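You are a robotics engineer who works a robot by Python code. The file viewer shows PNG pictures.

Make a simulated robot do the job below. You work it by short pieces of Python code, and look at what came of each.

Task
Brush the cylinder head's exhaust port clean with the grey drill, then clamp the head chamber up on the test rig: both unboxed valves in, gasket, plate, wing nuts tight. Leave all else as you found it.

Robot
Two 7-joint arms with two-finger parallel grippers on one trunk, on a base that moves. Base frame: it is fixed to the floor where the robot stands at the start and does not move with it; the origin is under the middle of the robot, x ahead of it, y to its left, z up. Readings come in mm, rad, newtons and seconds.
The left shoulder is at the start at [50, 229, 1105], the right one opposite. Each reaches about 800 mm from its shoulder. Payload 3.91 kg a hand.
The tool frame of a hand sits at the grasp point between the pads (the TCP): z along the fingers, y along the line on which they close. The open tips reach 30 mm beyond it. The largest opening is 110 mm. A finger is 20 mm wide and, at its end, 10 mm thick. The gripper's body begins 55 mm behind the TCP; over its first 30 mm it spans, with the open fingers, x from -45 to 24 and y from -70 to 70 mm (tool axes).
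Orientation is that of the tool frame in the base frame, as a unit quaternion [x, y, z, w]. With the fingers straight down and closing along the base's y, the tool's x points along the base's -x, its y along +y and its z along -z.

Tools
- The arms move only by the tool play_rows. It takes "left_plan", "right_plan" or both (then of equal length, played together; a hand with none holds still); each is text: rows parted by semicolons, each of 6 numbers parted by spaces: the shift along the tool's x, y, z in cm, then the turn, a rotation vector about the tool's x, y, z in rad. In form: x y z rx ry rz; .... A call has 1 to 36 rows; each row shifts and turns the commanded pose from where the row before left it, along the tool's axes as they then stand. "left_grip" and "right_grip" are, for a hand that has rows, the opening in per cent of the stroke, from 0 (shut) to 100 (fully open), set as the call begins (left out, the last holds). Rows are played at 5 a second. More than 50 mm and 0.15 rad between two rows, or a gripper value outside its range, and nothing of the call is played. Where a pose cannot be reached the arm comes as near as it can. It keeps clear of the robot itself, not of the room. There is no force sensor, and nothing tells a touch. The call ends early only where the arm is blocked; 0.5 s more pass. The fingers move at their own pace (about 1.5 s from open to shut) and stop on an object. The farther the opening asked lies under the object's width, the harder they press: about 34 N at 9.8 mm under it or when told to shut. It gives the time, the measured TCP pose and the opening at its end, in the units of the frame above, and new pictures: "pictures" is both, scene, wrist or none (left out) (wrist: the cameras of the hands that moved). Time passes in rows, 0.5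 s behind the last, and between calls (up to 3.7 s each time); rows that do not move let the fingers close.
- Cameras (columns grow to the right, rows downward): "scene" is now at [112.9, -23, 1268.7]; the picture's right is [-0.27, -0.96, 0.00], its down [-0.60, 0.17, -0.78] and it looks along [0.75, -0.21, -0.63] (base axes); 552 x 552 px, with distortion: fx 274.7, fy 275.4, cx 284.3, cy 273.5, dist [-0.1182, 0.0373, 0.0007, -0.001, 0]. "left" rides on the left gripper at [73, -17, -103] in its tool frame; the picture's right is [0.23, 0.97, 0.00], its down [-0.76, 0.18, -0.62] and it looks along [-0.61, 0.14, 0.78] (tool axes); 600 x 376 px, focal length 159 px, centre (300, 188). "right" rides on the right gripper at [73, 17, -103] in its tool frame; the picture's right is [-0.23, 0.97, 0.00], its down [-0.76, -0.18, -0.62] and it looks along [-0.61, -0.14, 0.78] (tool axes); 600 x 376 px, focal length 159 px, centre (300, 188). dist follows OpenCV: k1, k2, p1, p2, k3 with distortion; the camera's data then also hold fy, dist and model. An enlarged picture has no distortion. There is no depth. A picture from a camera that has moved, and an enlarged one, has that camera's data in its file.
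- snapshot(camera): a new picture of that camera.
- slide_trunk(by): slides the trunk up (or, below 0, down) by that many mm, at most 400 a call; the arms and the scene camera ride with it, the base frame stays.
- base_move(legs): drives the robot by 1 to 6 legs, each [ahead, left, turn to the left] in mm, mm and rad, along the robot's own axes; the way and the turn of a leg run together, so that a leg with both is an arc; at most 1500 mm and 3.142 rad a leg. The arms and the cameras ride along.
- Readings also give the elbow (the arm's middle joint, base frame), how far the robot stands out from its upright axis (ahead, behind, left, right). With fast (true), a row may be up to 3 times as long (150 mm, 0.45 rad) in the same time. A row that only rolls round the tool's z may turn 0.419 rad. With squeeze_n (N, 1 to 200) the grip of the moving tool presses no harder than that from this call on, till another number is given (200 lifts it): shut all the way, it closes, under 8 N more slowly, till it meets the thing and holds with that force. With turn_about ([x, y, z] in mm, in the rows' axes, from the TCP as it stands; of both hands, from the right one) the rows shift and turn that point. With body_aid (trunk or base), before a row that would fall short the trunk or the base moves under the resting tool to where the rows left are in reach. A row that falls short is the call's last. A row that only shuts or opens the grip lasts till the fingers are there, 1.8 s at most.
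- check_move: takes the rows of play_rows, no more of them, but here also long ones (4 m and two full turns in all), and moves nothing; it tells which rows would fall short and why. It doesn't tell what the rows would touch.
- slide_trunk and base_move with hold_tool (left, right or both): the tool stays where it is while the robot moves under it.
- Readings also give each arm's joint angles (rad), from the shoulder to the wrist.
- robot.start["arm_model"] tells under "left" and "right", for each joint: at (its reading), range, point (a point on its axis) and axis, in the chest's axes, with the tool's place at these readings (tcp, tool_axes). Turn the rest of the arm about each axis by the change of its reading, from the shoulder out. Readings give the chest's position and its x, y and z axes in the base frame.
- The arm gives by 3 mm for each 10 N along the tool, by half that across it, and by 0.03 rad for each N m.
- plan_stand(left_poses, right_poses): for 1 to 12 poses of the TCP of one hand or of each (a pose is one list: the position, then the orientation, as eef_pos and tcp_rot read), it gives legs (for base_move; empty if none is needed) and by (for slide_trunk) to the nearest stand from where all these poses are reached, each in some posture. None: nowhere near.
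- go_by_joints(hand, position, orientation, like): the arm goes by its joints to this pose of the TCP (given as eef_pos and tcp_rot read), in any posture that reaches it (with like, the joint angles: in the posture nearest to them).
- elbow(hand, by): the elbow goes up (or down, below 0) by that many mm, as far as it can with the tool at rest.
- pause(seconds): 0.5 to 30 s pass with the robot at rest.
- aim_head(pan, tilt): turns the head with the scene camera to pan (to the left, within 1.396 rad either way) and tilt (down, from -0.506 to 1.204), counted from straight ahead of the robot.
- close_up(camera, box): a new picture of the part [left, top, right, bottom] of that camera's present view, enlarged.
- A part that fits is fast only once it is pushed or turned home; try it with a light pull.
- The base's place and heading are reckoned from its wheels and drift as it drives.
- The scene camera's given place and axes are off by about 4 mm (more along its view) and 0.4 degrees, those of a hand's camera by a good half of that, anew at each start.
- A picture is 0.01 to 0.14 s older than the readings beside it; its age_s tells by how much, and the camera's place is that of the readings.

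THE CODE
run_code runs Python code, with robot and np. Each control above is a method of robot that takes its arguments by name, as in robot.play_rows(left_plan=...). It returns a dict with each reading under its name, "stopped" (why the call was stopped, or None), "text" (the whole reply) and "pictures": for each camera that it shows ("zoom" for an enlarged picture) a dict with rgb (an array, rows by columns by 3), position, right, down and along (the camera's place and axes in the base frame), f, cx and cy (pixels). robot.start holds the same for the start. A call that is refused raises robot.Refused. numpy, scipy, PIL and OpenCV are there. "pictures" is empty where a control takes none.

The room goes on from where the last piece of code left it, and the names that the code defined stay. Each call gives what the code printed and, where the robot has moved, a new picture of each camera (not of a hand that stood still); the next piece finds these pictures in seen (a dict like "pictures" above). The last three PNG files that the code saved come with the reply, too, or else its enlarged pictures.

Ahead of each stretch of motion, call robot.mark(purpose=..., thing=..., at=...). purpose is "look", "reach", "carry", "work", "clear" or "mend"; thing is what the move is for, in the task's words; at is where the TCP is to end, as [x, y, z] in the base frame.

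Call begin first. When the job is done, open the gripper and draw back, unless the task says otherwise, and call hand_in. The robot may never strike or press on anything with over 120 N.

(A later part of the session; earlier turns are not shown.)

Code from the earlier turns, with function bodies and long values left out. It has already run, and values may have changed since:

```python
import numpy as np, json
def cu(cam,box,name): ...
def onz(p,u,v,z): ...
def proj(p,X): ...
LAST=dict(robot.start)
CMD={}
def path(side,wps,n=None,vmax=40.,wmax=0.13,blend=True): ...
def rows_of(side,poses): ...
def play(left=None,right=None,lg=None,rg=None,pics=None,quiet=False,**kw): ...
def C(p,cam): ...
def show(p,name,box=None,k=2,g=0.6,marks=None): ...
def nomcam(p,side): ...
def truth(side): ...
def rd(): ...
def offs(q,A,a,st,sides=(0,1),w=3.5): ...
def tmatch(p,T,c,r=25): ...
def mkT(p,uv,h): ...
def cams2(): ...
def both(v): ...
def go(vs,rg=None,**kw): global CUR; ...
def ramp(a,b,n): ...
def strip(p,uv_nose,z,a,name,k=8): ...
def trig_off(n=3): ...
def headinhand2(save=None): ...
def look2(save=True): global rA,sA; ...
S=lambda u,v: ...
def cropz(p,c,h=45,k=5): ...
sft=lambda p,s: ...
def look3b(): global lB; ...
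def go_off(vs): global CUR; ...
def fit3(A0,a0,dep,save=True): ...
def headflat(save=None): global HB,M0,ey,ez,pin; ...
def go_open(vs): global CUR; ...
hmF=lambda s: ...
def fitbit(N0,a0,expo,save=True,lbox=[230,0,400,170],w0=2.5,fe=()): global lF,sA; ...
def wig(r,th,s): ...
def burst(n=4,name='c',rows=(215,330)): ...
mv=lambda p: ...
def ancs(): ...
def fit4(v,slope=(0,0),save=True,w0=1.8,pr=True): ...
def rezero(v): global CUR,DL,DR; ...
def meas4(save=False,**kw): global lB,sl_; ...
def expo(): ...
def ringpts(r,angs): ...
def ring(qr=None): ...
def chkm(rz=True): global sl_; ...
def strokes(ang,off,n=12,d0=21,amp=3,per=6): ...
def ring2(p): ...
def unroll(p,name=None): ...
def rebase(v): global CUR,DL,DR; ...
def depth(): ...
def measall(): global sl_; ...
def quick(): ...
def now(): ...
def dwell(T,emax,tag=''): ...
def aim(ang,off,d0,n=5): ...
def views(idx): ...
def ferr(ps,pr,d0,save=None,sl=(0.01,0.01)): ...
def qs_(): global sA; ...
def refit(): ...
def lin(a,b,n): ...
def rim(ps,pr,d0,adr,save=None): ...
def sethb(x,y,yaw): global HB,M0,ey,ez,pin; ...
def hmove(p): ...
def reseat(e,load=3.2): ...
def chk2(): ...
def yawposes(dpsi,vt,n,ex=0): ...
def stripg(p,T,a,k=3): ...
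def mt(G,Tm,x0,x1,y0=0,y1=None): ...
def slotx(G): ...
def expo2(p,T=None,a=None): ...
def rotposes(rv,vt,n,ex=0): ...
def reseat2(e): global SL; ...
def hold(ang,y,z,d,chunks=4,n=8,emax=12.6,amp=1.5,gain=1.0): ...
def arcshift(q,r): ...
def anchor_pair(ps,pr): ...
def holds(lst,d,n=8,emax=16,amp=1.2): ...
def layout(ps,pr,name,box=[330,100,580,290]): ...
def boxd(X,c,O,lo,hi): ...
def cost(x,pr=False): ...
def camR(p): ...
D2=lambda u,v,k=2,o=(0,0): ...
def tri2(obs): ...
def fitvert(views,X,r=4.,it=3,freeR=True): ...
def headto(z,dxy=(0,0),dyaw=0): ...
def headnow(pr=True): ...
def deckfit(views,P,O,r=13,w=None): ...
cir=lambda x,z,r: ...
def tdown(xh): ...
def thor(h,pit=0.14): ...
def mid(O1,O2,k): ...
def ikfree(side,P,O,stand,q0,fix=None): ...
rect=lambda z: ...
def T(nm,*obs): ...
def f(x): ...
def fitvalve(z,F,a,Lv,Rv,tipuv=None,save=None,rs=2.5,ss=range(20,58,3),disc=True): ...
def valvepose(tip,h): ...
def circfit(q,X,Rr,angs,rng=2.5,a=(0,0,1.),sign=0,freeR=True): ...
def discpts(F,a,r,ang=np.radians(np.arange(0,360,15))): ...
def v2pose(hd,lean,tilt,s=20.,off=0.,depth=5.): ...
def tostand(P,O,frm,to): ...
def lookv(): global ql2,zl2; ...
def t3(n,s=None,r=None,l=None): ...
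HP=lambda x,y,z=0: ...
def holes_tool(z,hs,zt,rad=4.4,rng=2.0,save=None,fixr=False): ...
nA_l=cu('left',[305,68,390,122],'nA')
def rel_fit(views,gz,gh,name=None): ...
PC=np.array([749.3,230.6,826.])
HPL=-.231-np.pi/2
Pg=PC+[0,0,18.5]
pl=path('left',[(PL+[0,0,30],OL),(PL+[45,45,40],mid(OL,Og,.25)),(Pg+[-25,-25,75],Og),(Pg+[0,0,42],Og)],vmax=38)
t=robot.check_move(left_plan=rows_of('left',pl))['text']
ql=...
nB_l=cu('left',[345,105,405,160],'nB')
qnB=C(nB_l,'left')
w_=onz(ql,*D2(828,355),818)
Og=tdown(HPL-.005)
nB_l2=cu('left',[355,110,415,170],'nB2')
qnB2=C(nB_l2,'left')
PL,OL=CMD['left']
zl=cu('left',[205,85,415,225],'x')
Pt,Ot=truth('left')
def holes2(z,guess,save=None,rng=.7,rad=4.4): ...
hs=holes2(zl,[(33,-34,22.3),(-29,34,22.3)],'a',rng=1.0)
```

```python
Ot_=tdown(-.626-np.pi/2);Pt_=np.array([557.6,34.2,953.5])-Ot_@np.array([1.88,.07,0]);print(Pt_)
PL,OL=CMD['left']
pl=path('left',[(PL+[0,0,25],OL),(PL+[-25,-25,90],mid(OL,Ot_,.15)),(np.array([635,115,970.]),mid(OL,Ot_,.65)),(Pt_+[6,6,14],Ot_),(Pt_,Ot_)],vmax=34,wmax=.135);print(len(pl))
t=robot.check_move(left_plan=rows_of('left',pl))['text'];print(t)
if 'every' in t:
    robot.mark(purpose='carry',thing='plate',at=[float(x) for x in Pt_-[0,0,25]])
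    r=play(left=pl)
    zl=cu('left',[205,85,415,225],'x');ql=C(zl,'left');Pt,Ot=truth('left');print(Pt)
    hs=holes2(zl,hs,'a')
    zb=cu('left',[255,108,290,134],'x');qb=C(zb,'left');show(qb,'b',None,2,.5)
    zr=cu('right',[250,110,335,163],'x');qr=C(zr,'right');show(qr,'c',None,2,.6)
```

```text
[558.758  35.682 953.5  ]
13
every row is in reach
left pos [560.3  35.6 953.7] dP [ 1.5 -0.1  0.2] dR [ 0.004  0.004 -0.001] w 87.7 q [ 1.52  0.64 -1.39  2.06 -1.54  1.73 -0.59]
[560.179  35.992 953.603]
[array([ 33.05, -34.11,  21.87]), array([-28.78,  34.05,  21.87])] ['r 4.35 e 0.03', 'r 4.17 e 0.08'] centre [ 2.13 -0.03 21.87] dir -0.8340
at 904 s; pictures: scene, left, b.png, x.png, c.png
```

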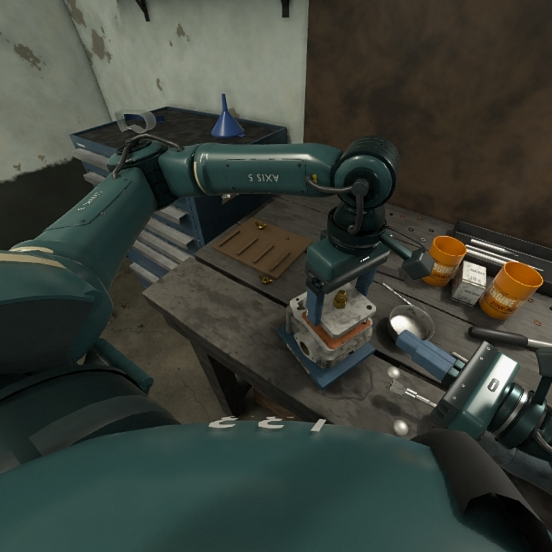

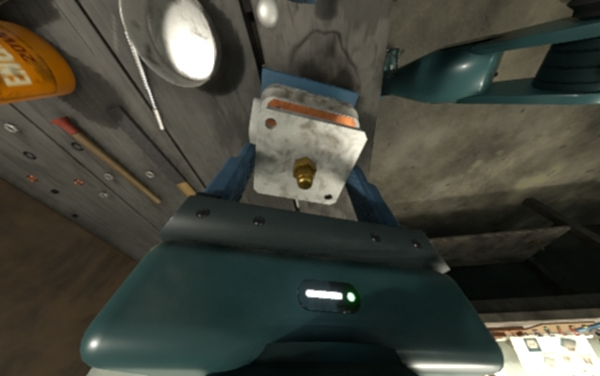

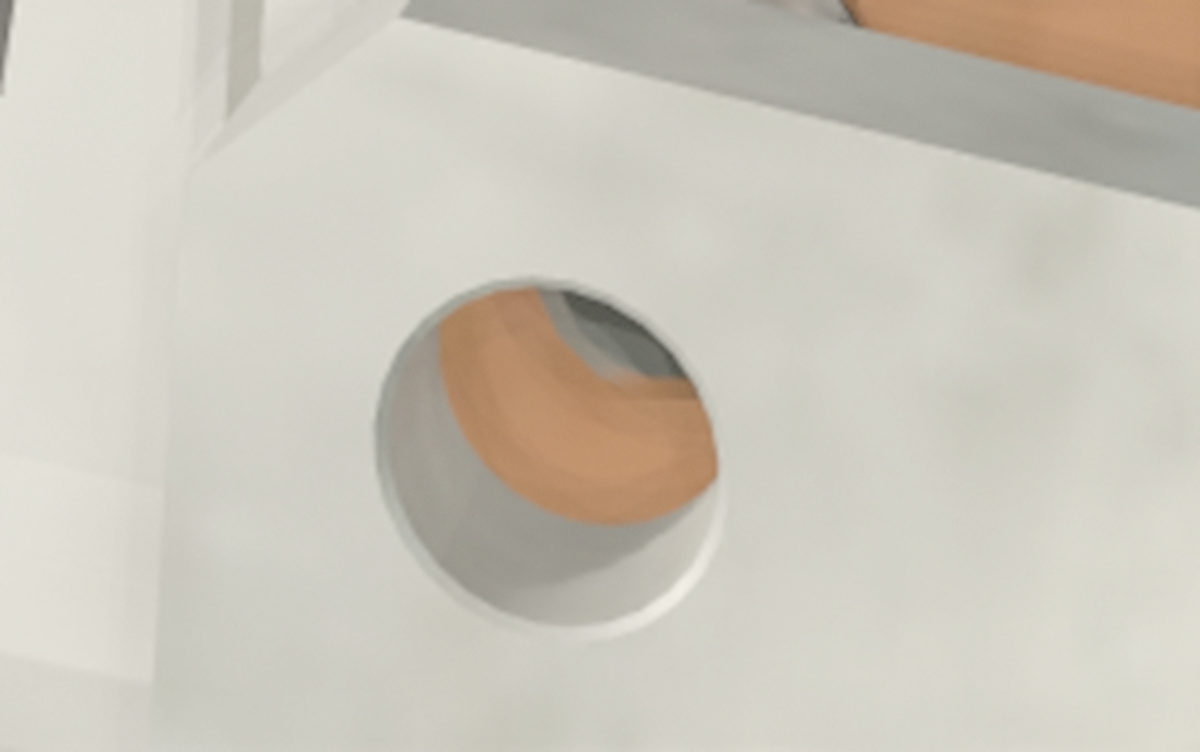

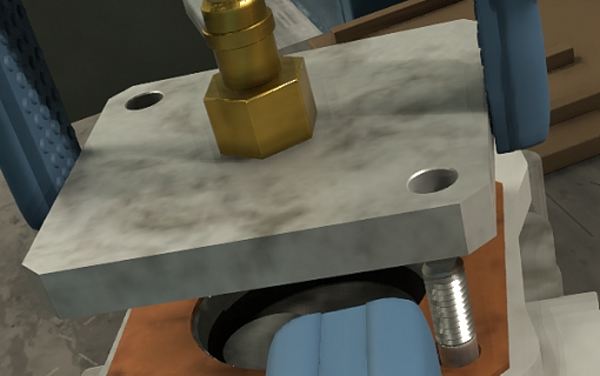

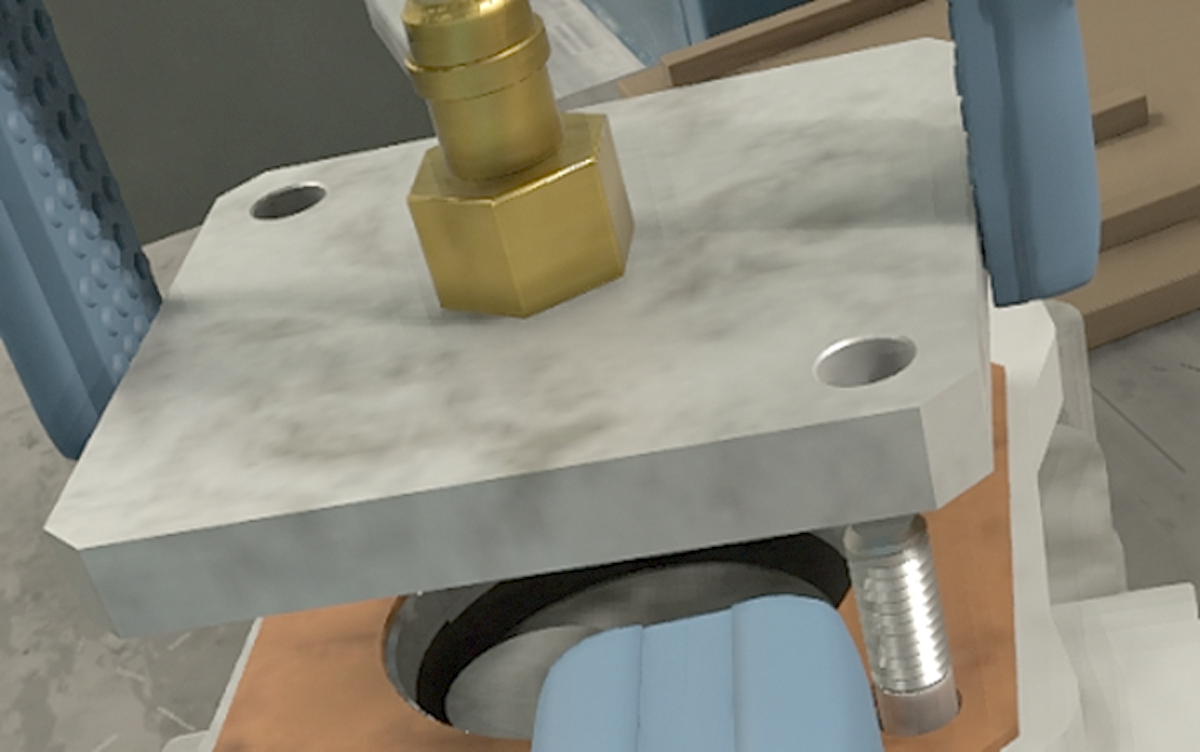

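```python
hw=[Pt+Ot@h for h in hs];print(hw)
SB=np.array([566.9,-10.6,915.5]);SA=np.array([548.2,79.1,915.5])
show(qb,'a',None,2,.5,[discpts(SB,[0,0,1.],3.1),discpts(SB-[0,0,.9],[0,0,1.],4.),discpts(hw[0]-[0,0,10],[0,0,1.],4.4)])
# right camera: same pose as in the gasket pictures -> stud tops and their feet there
for n,top,hole,S_,h in (('B',(888,519),(865,361),SB,hw[0]),('A',(325,332),(289,201),SA,hw[1])):
    a=onz(qr,*D2(*top),915.5);b=onz(qr,*D2(*hole),h[2]);v=(a-qr['position'])[:2];v/=np.linalg.norm(v);n_=np.array([v[1],-v[0]])
    print(n,'stud',a,'hole',b,'lateral',(b-a)[:2]@n_,'along',(b-a)[:2]@v,n_)
```

```text
[array([568.324, -10.674, 931.467]), array([549.383,  79.374, 931.985])]
B stud [569.898  -6.803 915.5  ] hole [570.489  -7.007 931.467] lateral 0.6154956991187222 along 0.11014330346136761 [ 0.873 -0.488]
A stud [550.685  86.14  915.5  ] hole [551.415  84.195 931.985] lateral 1.2351227542194463 along -1.6704375616543203 [ 0.962 -0.274]
at 904 s; pictures: a.png
```

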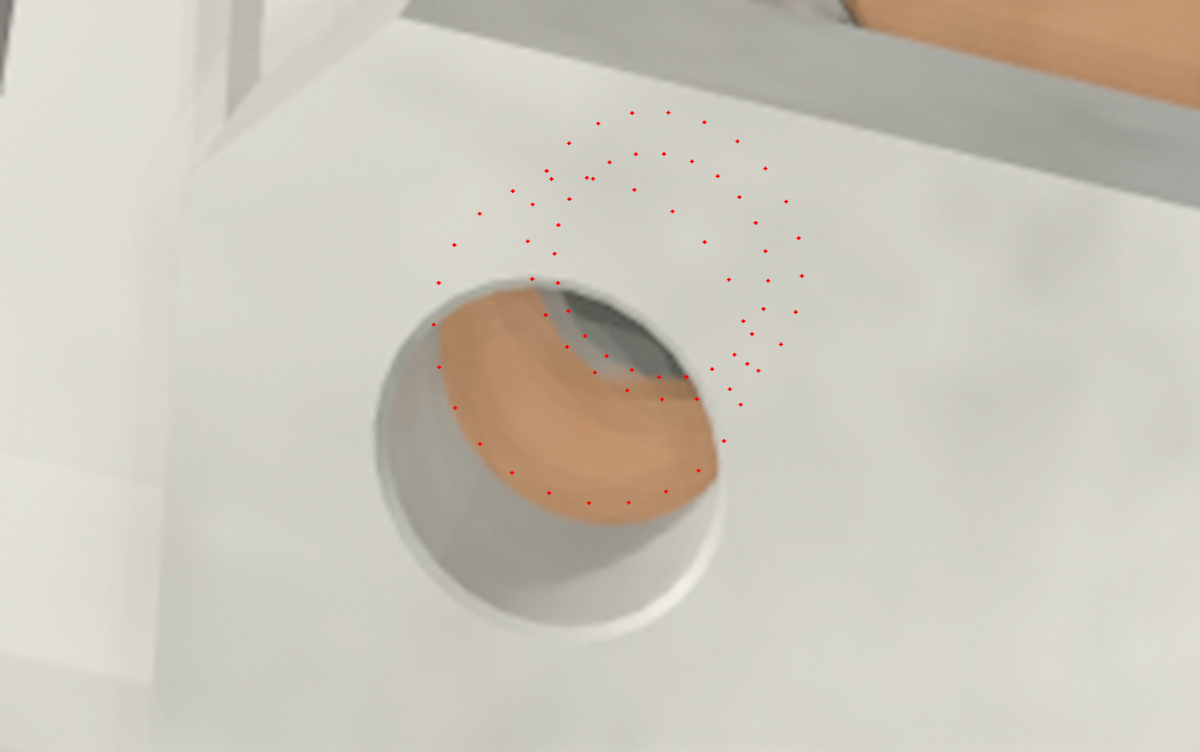

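```python
PL,OL=CMD['left']
r=play(left=[(PL+[-.7,-.15,-1],OL),(PL+[-1.,-.2,-3],OL),(PL+[-1.,-.2,-5],OL),(PL+[-1.,-.2,-7.5],OL),(PL+[-1.,-.2,-9.5],OL)])
zl=cu('left',[205,85,415,225],'x');ql=C(zl,'left');Pt,Ot=truth('left');print(Pt)
hs2=holes2(zl,hs,'a')
zb=cu('left',[255,108,290,134],'x');qb=C(zb,'left');show(qb,'b',None,2,.5,[discpts(SB,[0,0,1.],3.1)])
zr=cu('right',[250,110,335,163],'x');qr=C(zr,'right');show(qr,'c',None,2,.6)
```

```text
left pos [558.2  35.9 943.1] dP [ 0.4  0.4 -0.9] dR [ 0.005  0.003 -0.001] w 87.7 q [ 1.5   0.64 -1.4   2.07 -1.56  1.71 -0.58]
[559.49   35.124 942.883]
[array([ 33.  , -34.03,  22.1 ]), array([-28.85,  34.1 ,  22.1 ])] ['r 4.34 e 0.02', 'r 4.23 e 0.04'] centre [ 2.08  0.03 22.1 ] dir -0.8336
at 905 s; pictures: scene, left, b.png, x.png, c.png
```

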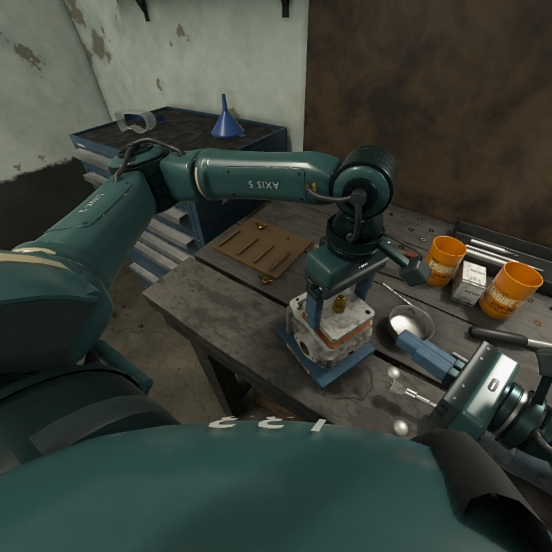

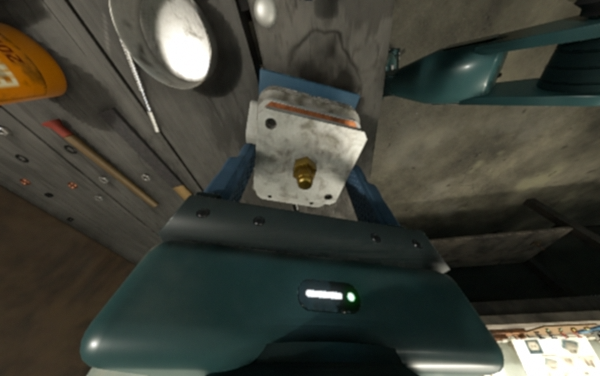

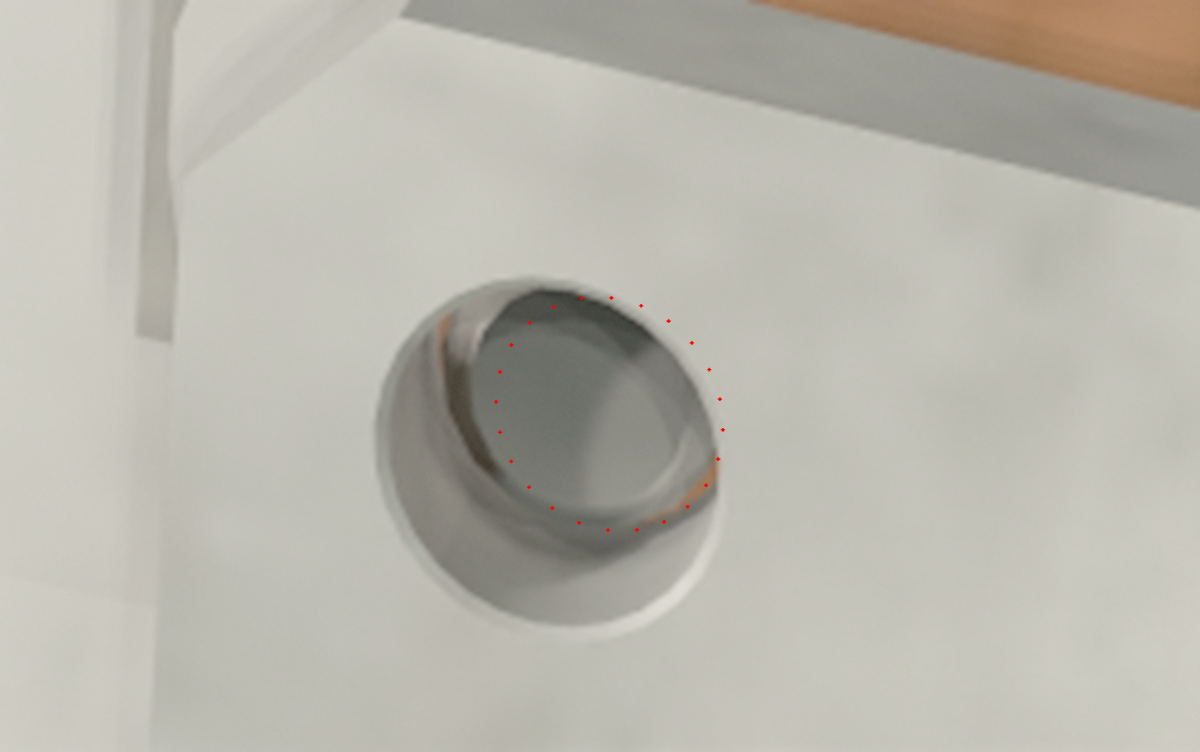

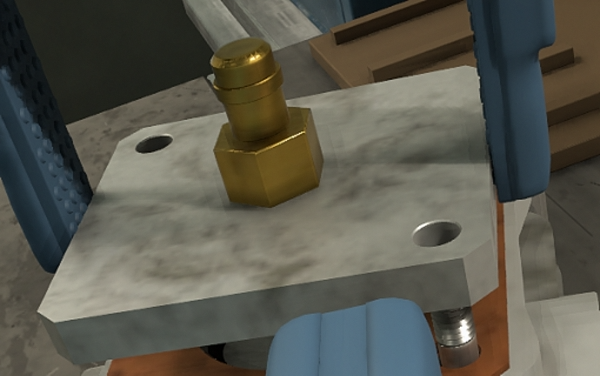

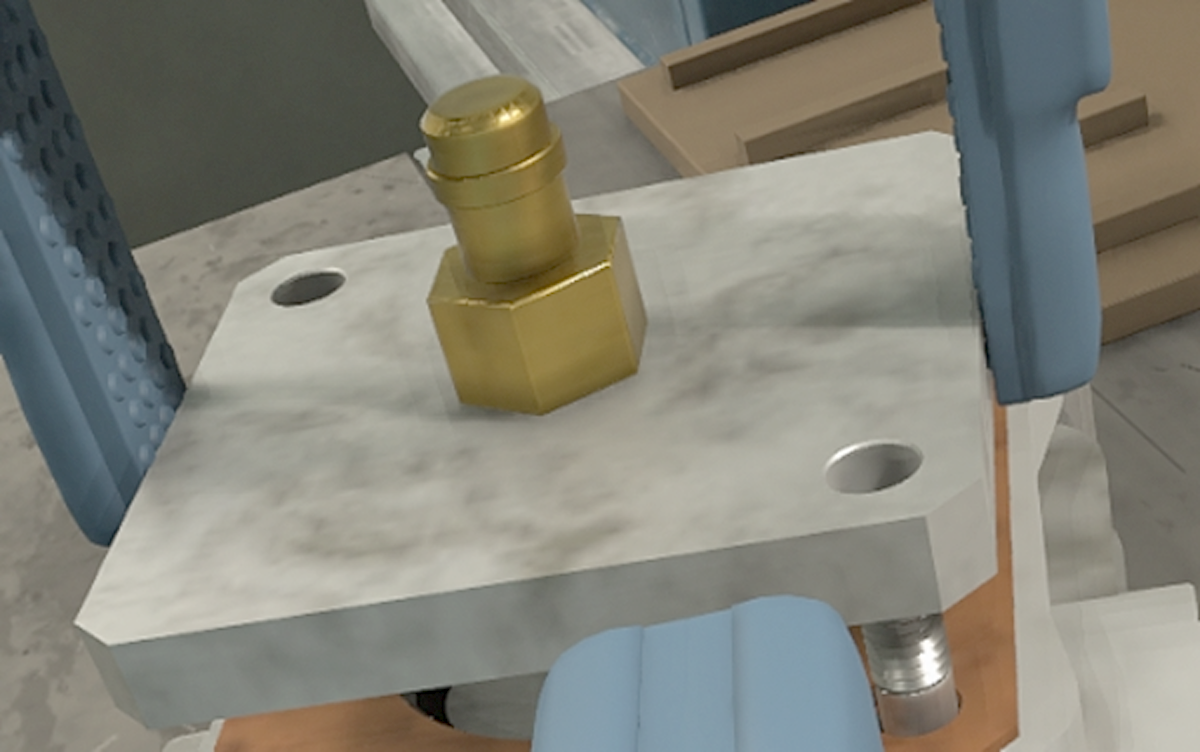

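```python
PL,OL=CMD['left']
r=play(left=path('left',[(PL+[0,0,-15.8],OL)],n=5))
zr=cu('right',[250,115,335,168],'x');qr=C(zr,'right');show(qr,'a',None,2,.6)
robot.mark(purpose='clear',thing='plate',at=[float(x) for x in CMD['left'][0]])
r=play(left=[CMD['left']],lg=88,squeeze_n=200)
zr=cu('right',[250,115,335,168],'x');qr=C(zr,'right');show(qr,'b',None,2,.6)
zs=cu('scene',[290,275,375,360],'x');qs=C(zs,'scene');show(qs,'c',None,2,.6)
```

```text
left pos [557.5  35.6 927.9] dP [-0.3  0.1 -0.3] dR [ 0.004  0.002 -0.001] w 87.7 q [ 1.47  0.65 -1.42  2.08 -1.6   1.69 -0.59]
left pos [557.4  35.8 927.8] dP [-0.4  0.3 -0.4] dR [0.005 0.003 0.002] w 96.9 q [ 1.47  0.65 -1.42  2.08 -1.6   1.69 -0.58]
at 907 s; pictures: scene, left, b.png, x.png, c.png
```

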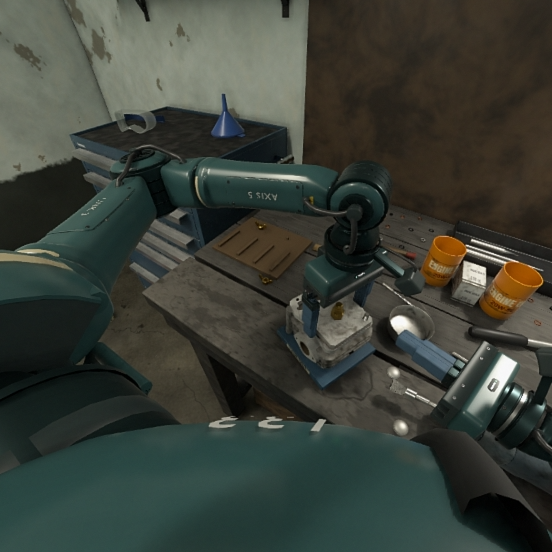

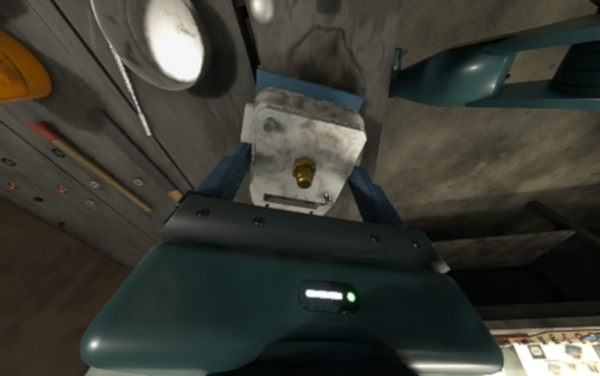

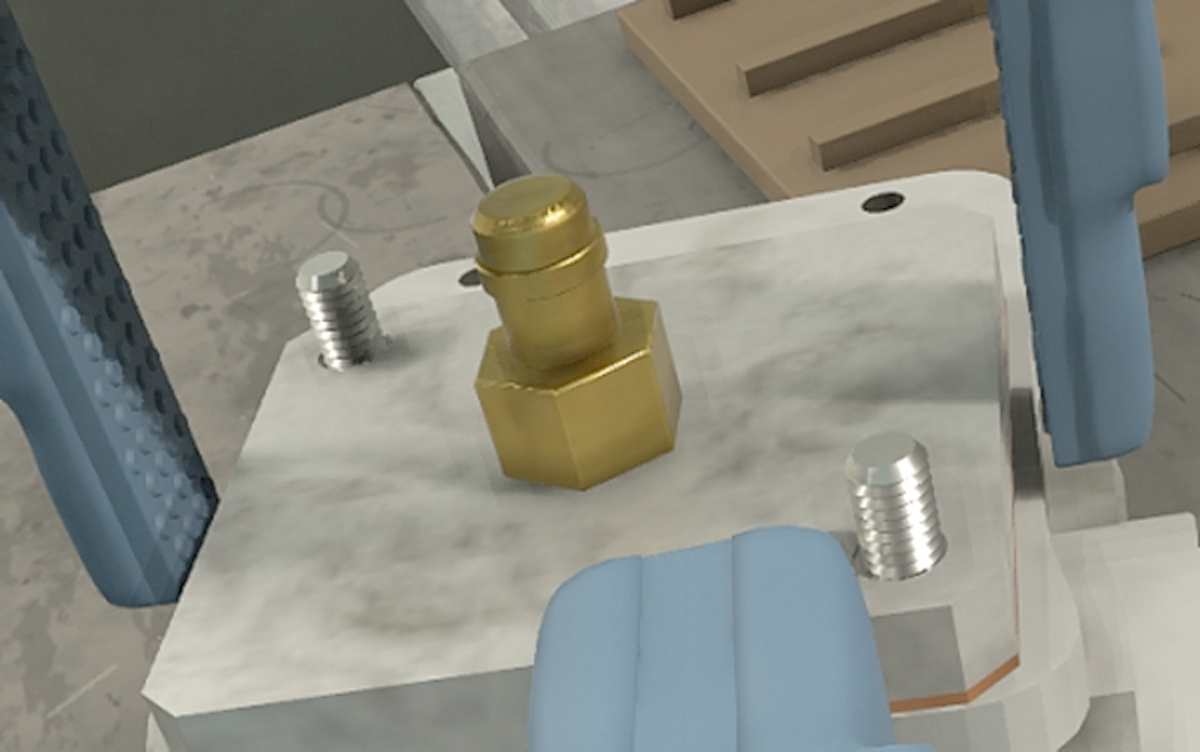

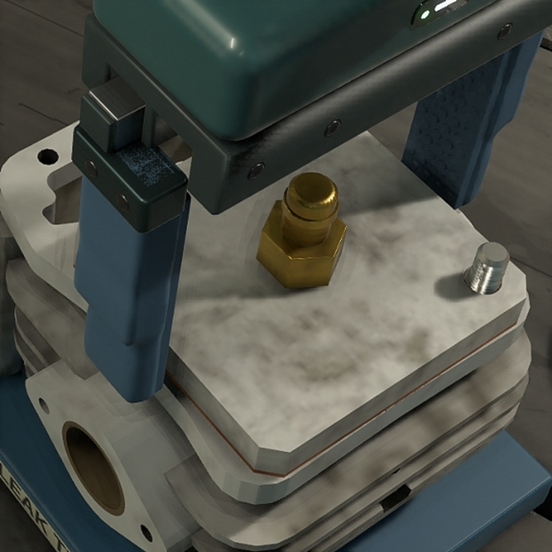

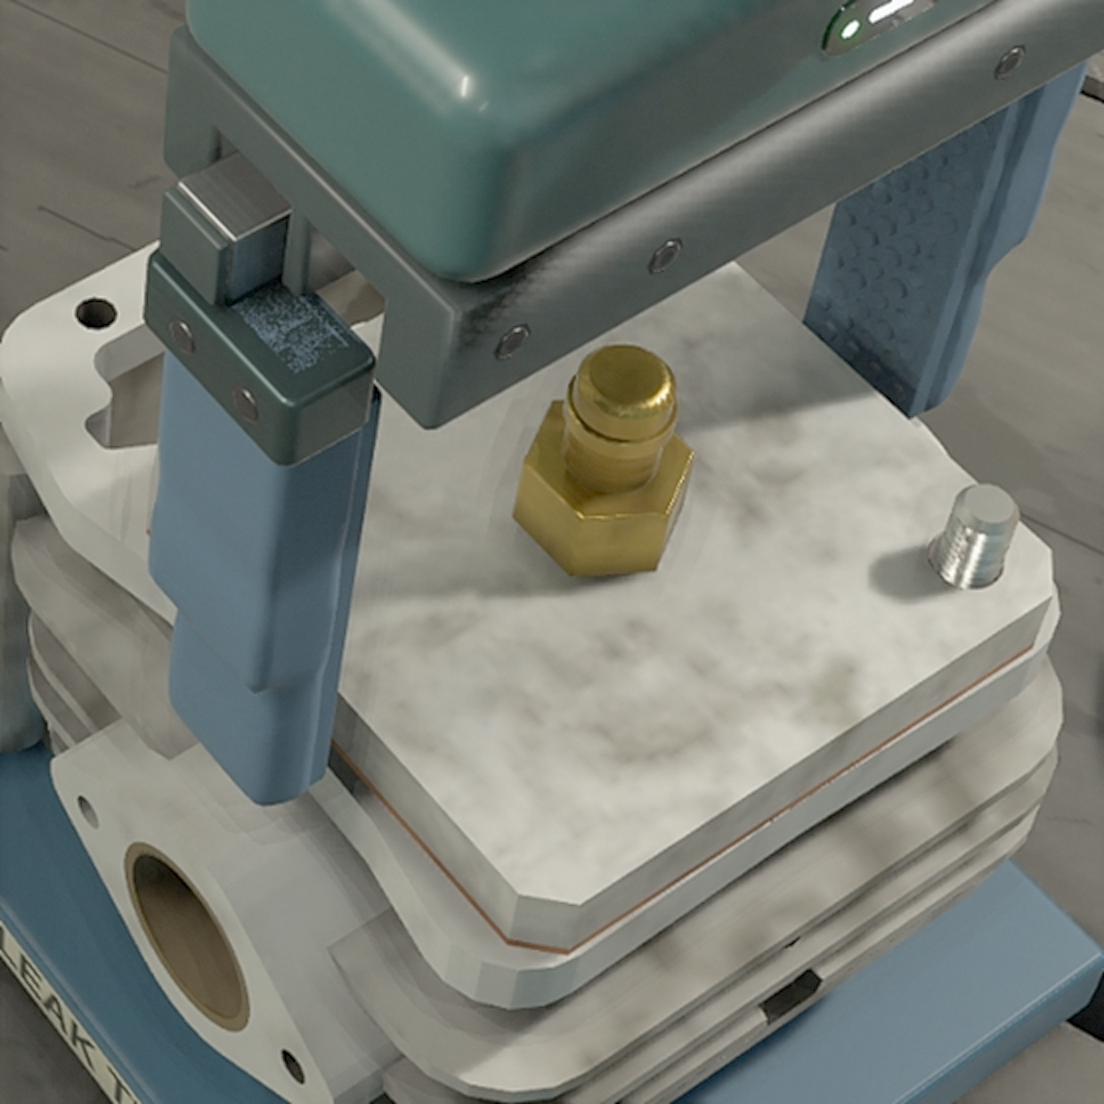

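```python
sB=cu('scene',[252,266,282,296],'x');qsB=C(sB,'scene');show(qsB,'a',None,2,.6)
sA=cu('scene',[246,212,276,242],'x');qsA=C(sA,'scene');show(qsA,'b',None,2,.6)
show(qnB2,'c',None,2,.6)
```

```text
at 907 s; pictures: x.png, b.png, c.png
```

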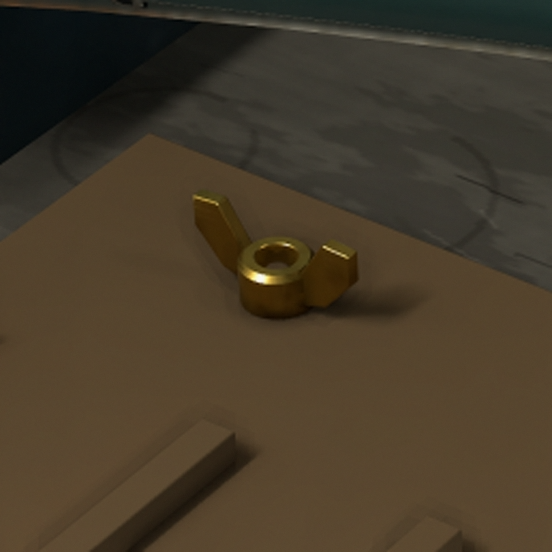

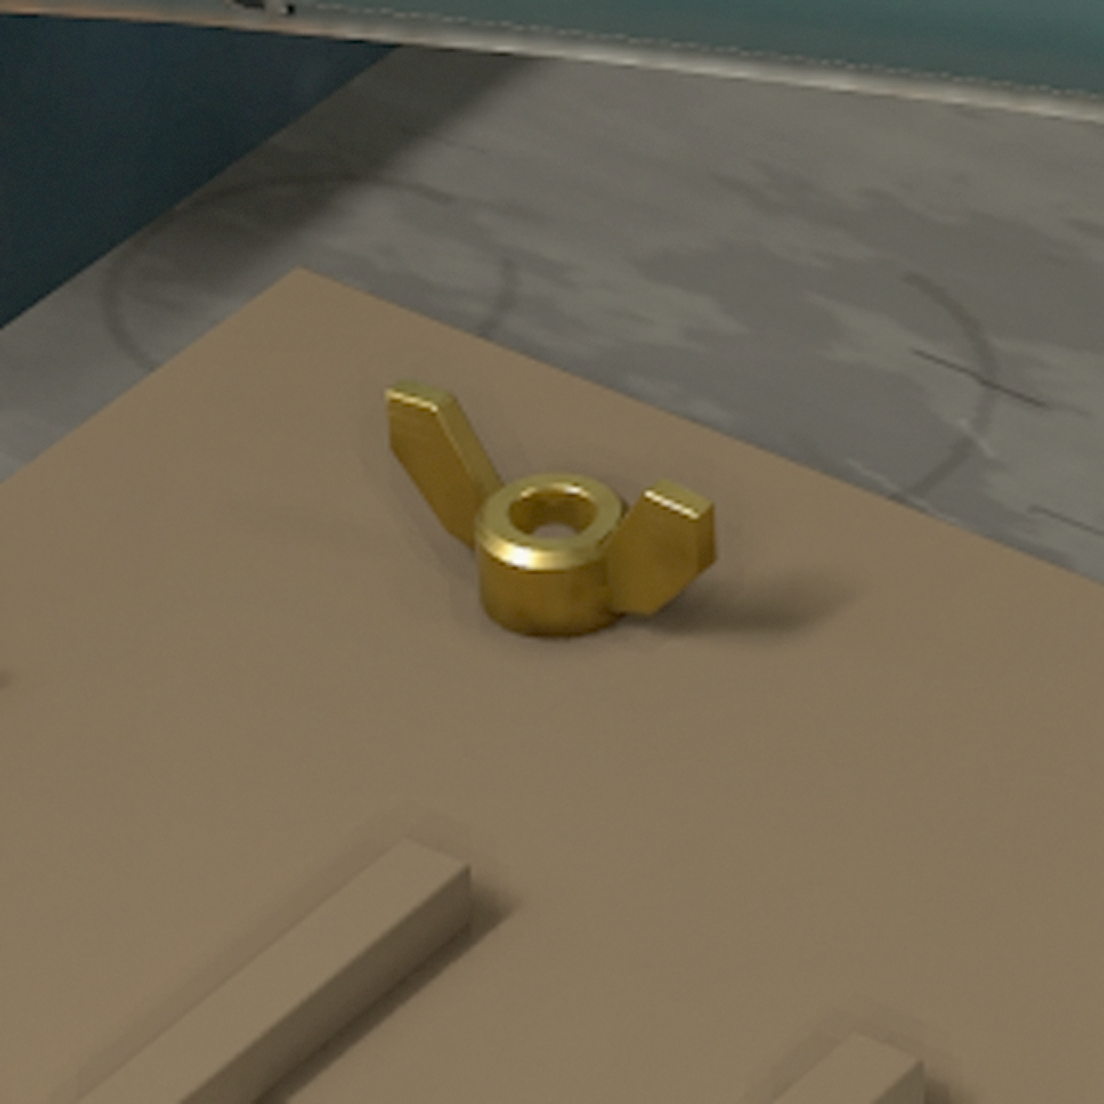

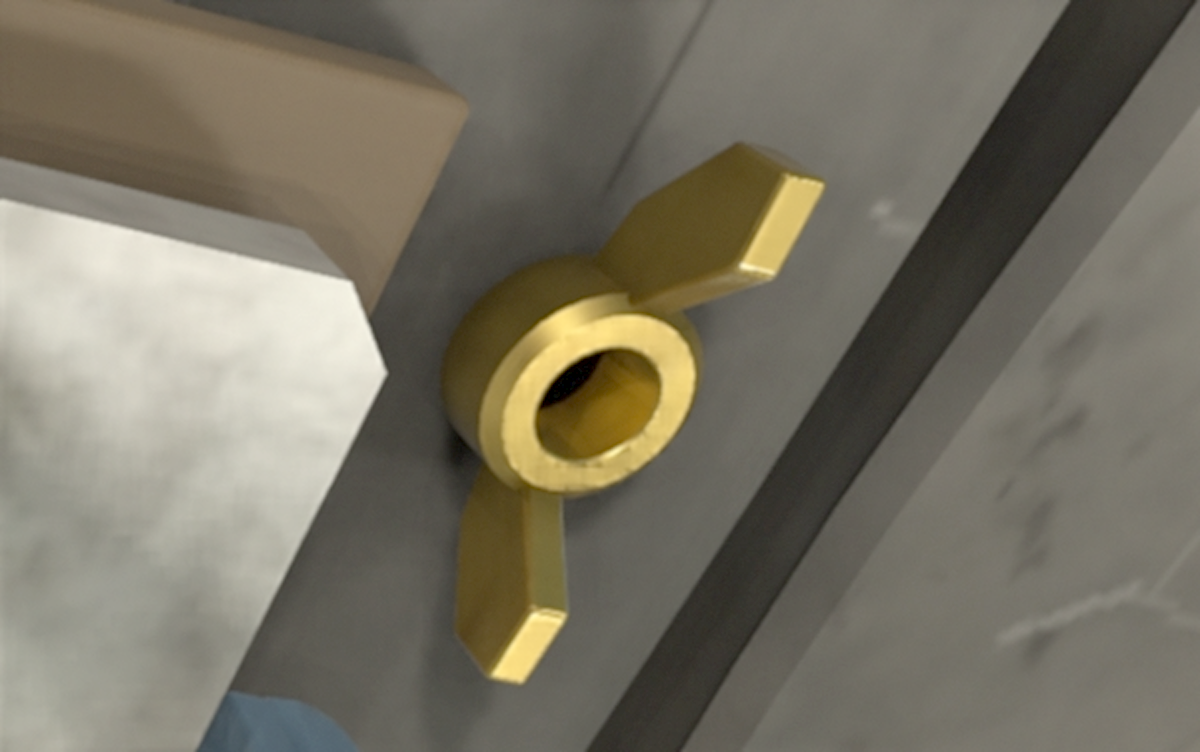

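```python
qnA=C(nA_l,'left')
print('A hub',tri2([(qsA,D2(552,511)),(qnA,(300,189))]))
a1=tri2([(qsA,D2(396,386)),(qnA,(124,141))]);a2_=tri2([(qsA,D2(705,510)),(qnA,(502,262))]);print(a1,a2_,np.linalg.norm(a1[0]-a2_[0]),np.arctan2(*(a1[0]-a2_[0])[1::-1]))
Xa=a2_[0]
for z in (6,7,8): print(z,proj(qsA,Xa-[0,0,z])*2)
for q,(w1,w2,h) in ((qnB,((337,73),(216,308),(256,181))),(qnB2,(D2(805,177),D2(508,680),D2(600,404)))):
    e1,e2=onz(q,*w1,819.2),onz(q,*w2,819.2);print(e1,e2,(e1+e2)/2,np.linalg.norm(e1-e2),np.arctan2(*(e2-e1)[1::-1]),onz(q,*h,809.2),circfit(q,onz(q,*h,809.2),4.2,np.arange(0,360,20),.6)[:3])
print({k:v for k,v in LAST.items() if 'allow' in k})
show(qsB,'a',None,2,.6)
```

```text
A hub (array([857.238, 306.78 , 818.496]), array([ 0.5, -0.1, -0.4,  0.1]))
(array([861.725, 325.466, 825.989]), array([ 0.4, -0.1, -0.3,  0.1])) (array([852.713, 287.995, 826.104]), array([ 0.4, -0.1, -0.3,  0.1])) 38.538973282863004 1.3347664203069909
6 [711.285 558.792]
7 [711.737 567.201]
8 [712.189 575.594]
[671.342 195.451 819.2  ] [680.304 232.376 819.2  ] [675.823 213.913 819.2  ] 37.99767732825169 1.332714252338139 [674.787 214.621 809.2  ] (array([675.036, 214.605, 809.2  ]), np.float64(4.405050763624312), np.float64(0.05165375713883142))
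[671.34  196.247 819.2  ] [679.902 233.351 819.2  ] [675.621 214.799 819.2  ] 38.07904704099074 1.344001006879125 [674.256 215.638 809.2  ] (array([674.419, 215.773, 809.2  ]), np.float64(4.459149612939097), np.float64(0.04243622572205858))
{"left joints allow a turn about the tool's z of": [2.269, -3.491]}
at 907 s; pictures: a.png
```

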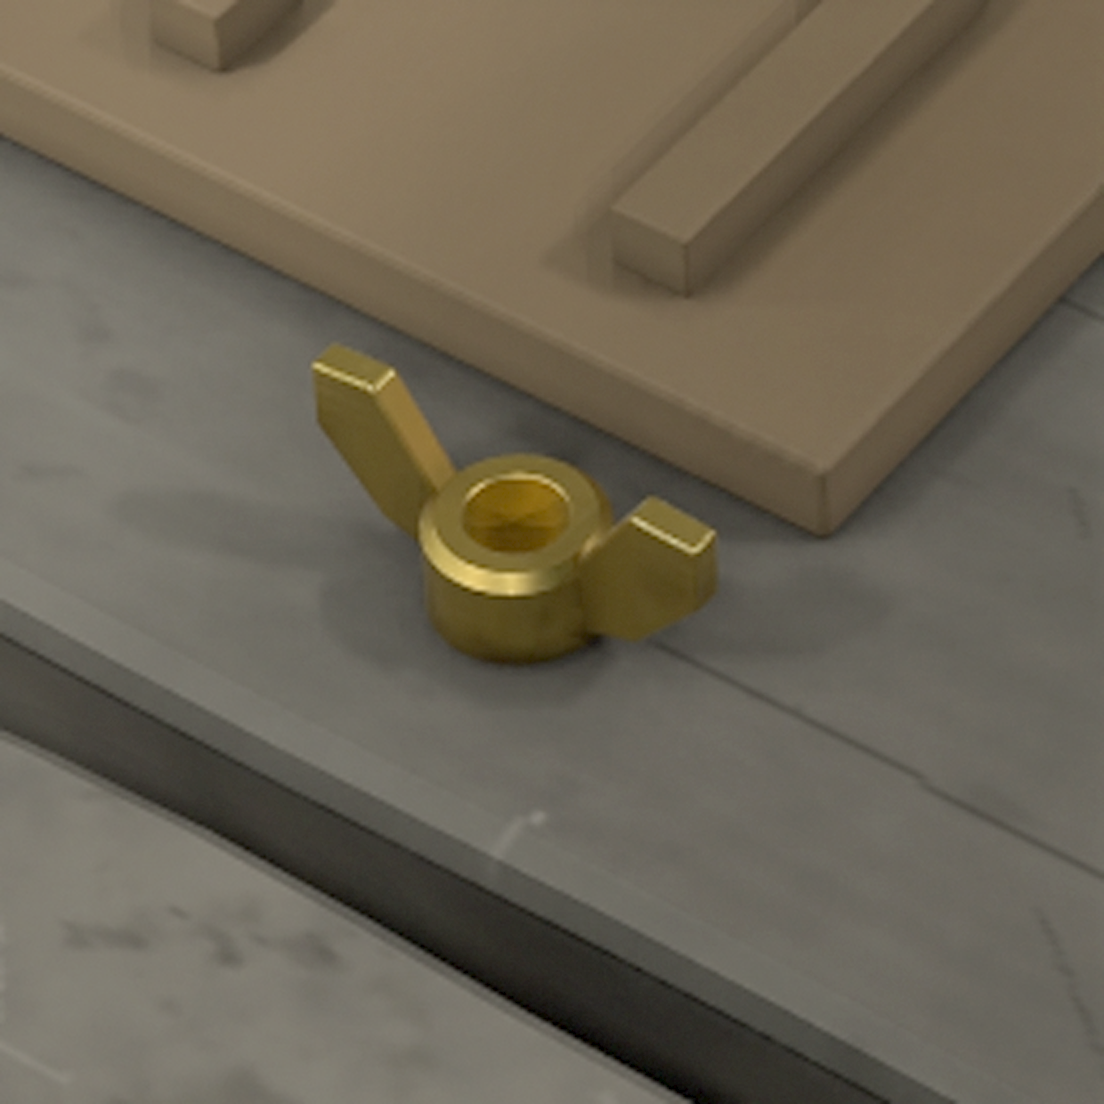

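```python
NB=np.array([674.7,215.2,799.2]);Og=tdown(1.338-np.pi/2);Pg=NB+[0,0,37.5]
PL,OL=CMD['left']
pl=path('left',[(PL+[0,0,20],OL),(PL+[8,14,48],mid(OL,Og,.06)),(np.array([635,155,965.]),mid(OL,Og,.62)),(Pg+[-4,-8,65],mid(OL,Og,.96)),(Pg+[0,0,35],Og)],vmax=38,wmax=.14);print(len(pl))
t=robot.check_move(left_plan=rows_of('left',pl))['text'];print(t)
def nutfit(z,c,ang,save=None,side='left',nom=True,fixz=False):
    """hub top centre and wing line in the tool frame; c = guess of hub top centre"""
    q=C(nomcam(z,side),side);X,Rr,e,pts=circfit(q,c,4.4,np.arange(0,360,15),1.0);X2,R2,e2,p2=circfit(q,X,6.7,np.arange(0,360,15),.5)
    print('bore',X.round(2),'r %.2f e %.2f'%(Rr,e),'top',X2.round(2),'r %.2f e %.2f'%(R2,e2))
    d=np.array([np.cos(ang),np.sin(ang),0]);n=np.array([-d[1],d[0],0])
    wp=np.array([X+s*r_*d+t*1.5*n+[0,0,-7.8] for s in (1,-1) for r_ in (13.5,19) for t in (1,-1)])
    if save: show(q,save,None,2,.6,[pts,p2,wp])
    return X,q
if 'every' in t:
    robot.mark(purpose='reach',thing='wing nut',at=[float(x) for x in Pg])
    r=play(left=pl);Pt,Ot=truth('left');print(Pt)
    zl=cu('left',[265,115,345,175],'x')
    X,qn=nutfit(zl,Ot.T@(NB+[0,0,10]-Pt),np.pi/2,'a')
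```

```text
17
every row is in reach
left pos [674.9 216.  869.9] dP [ 0.2  0.8 -1.8] dR [ 0.001  0.004 -0.002] w 96.9 q [ 1.31  1.06 -1.4   1.78 -1.7   1.54  0.67]
[674.551 216.294 870.363]
bore [ 0.65  1.44 61.16] r 4.35 e 0.04 top [ 0.64  1.43 61.16] r 6.81 e 0.02
at 911 s; pictures: scene, left, x.png, a.png
```

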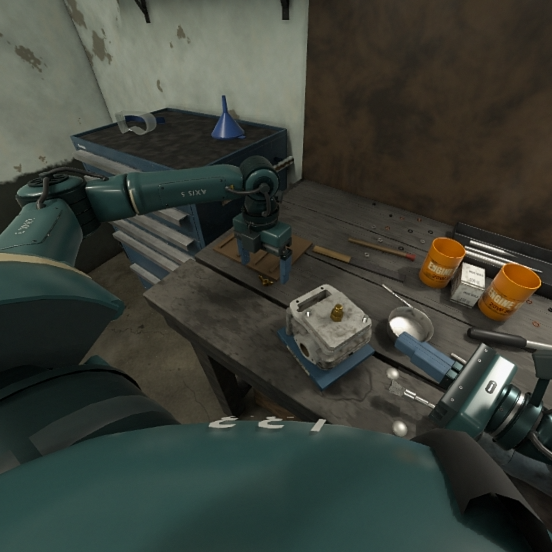

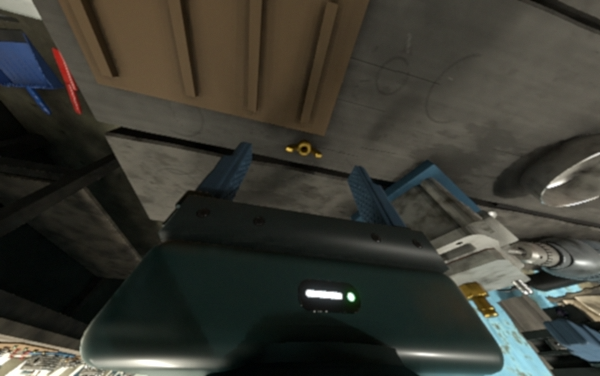

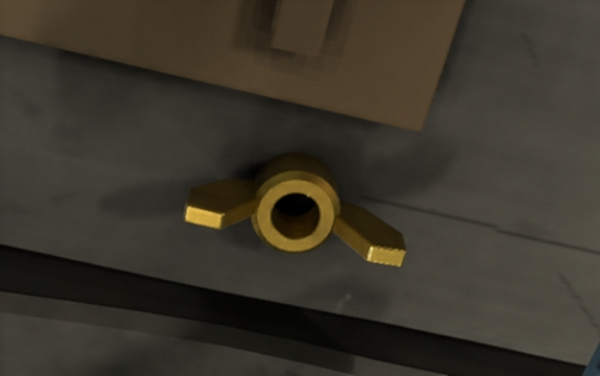

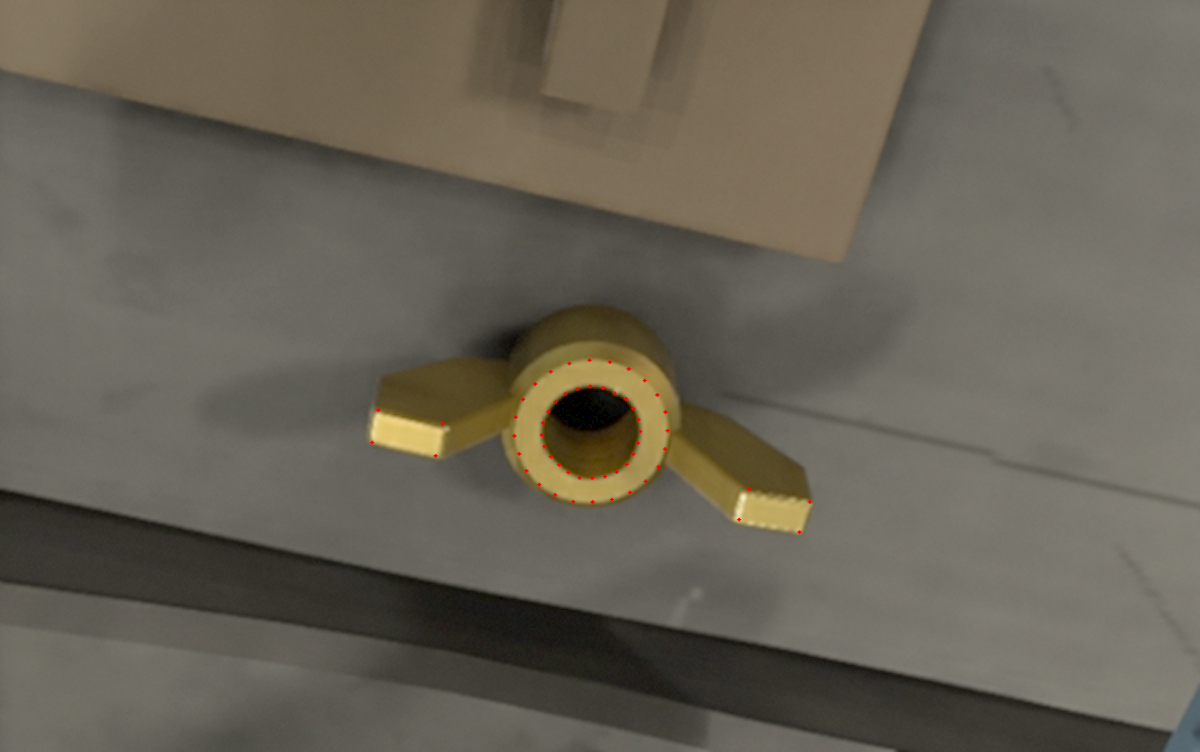

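```python
PL,OL=CMD['left']
r=play(left=path('left',[(PL+Ot@np.array([.65,1.3,0])+[0,0,-34.2],OL)],n=6),lg=44)
Pt,Ot=truth('left');print(Pt)
zl=cu('left',[265,135,345,195],'x')
X,qn=nutfit(zl,Ot.T@(NB+[.3,-.5,10]-Pt),np.pi/2,'a')
```

```text
left pos [674.8 214.3 836.4] dP [-0.2  0.5 -1.1] dR [ 0.003  0.004 -0.002] w 48.5 q [ 1.25  1.04 -1.43  1.76 -1.75  1.47  0.67]
[675.998 214.782 835.755]
bore [ 0.54 -0.17 26.56] r 4.38 e 0.06 top [ 0.52 -0.2  26.56] r 6.79 e 0.03
at 913 s; pictures: scene, left, x.png, a.png
```

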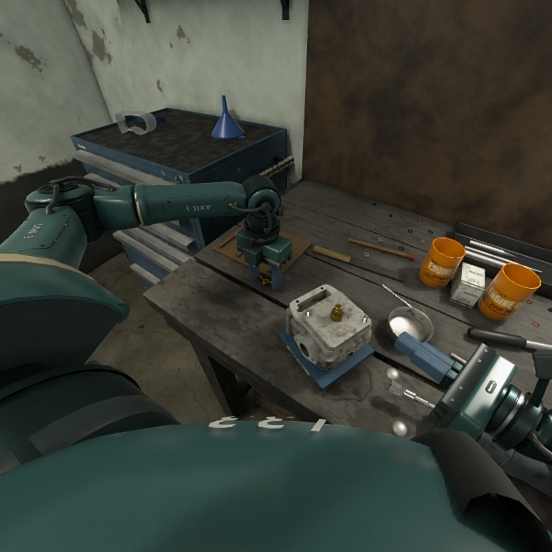

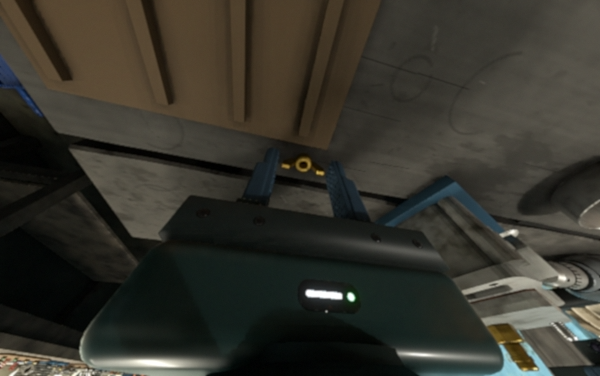

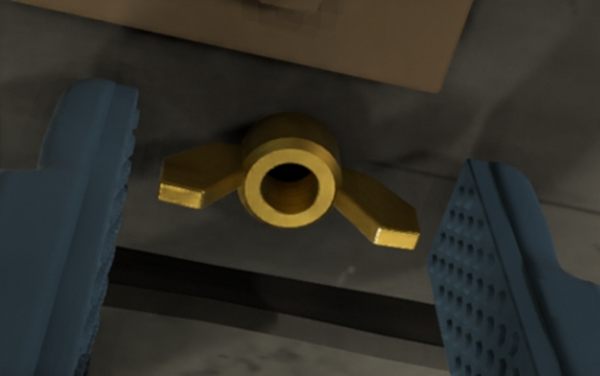

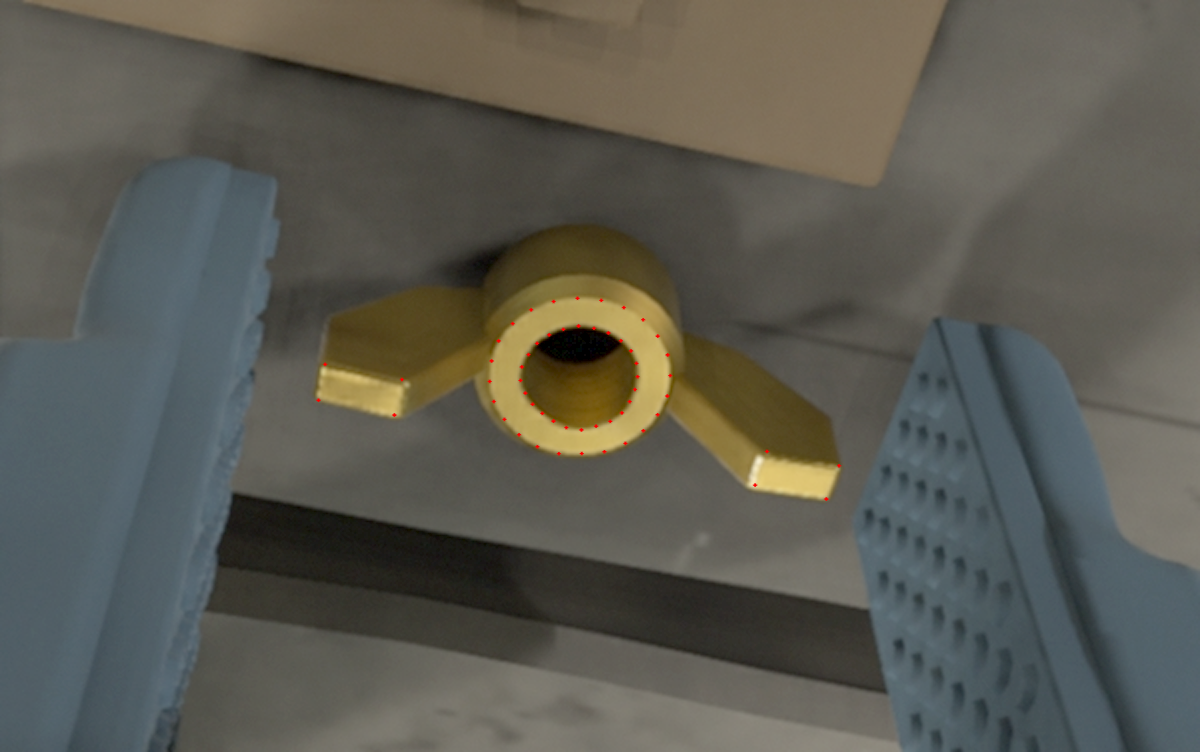

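```python
PL,OL=CMD['left']
r=play(left=[(PL,OL)]*3,lg=0,squeeze_n=20)
zl=cu('left',[265,135,345,195],'x')
NT,qn=nutfit(zl,X,np.pi/2,'a')
H0=1.06;Ot_=tdown(H0);Pt_=SB+[0,0,4+NT[2]+10]-Ot_@np.array([NT[0],NT[1],0]);print(Pt_)
pl=path('left',[(PL+[0,0,25],OL),(PL+[-8,-22,105],mid(OL,Ot_,.25)),(np.array([625,90,985.]),mid(OL,Ot_,.65)),(Pt_+[8,4,20],Ot_),(Pt_,Ot_)],vmax=36,wmax=.135);print(len(pl))
roll=lambda P,h0,h1,n:[(P,tdown(h0+(h1-h0)*(i+1)/n)) for i in range(n)]
print(robot.check_move(left_plan=rows_of('left',pl+roll(Pt_,H0,H0-5.4,14)))['text'])
```

```text
left pos [675.2 214.7 836.7] dP [ 0.2  0.9 -0.8] dR [ 0.001  0.004 -0.004] w 38.2 q [ 1.25  1.04 -1.43  1.76 -1.75  1.47  0.67]
bore [ 1.    0.06 26.56] r 4.38 e 0.04 top [ 1.01  0.05 26.56] r 6.78 e 0.03
[566.358 -11.438 956.059]
13
every row is in reach
at 914 s; pictures: scene, left, x.png, a.png
```

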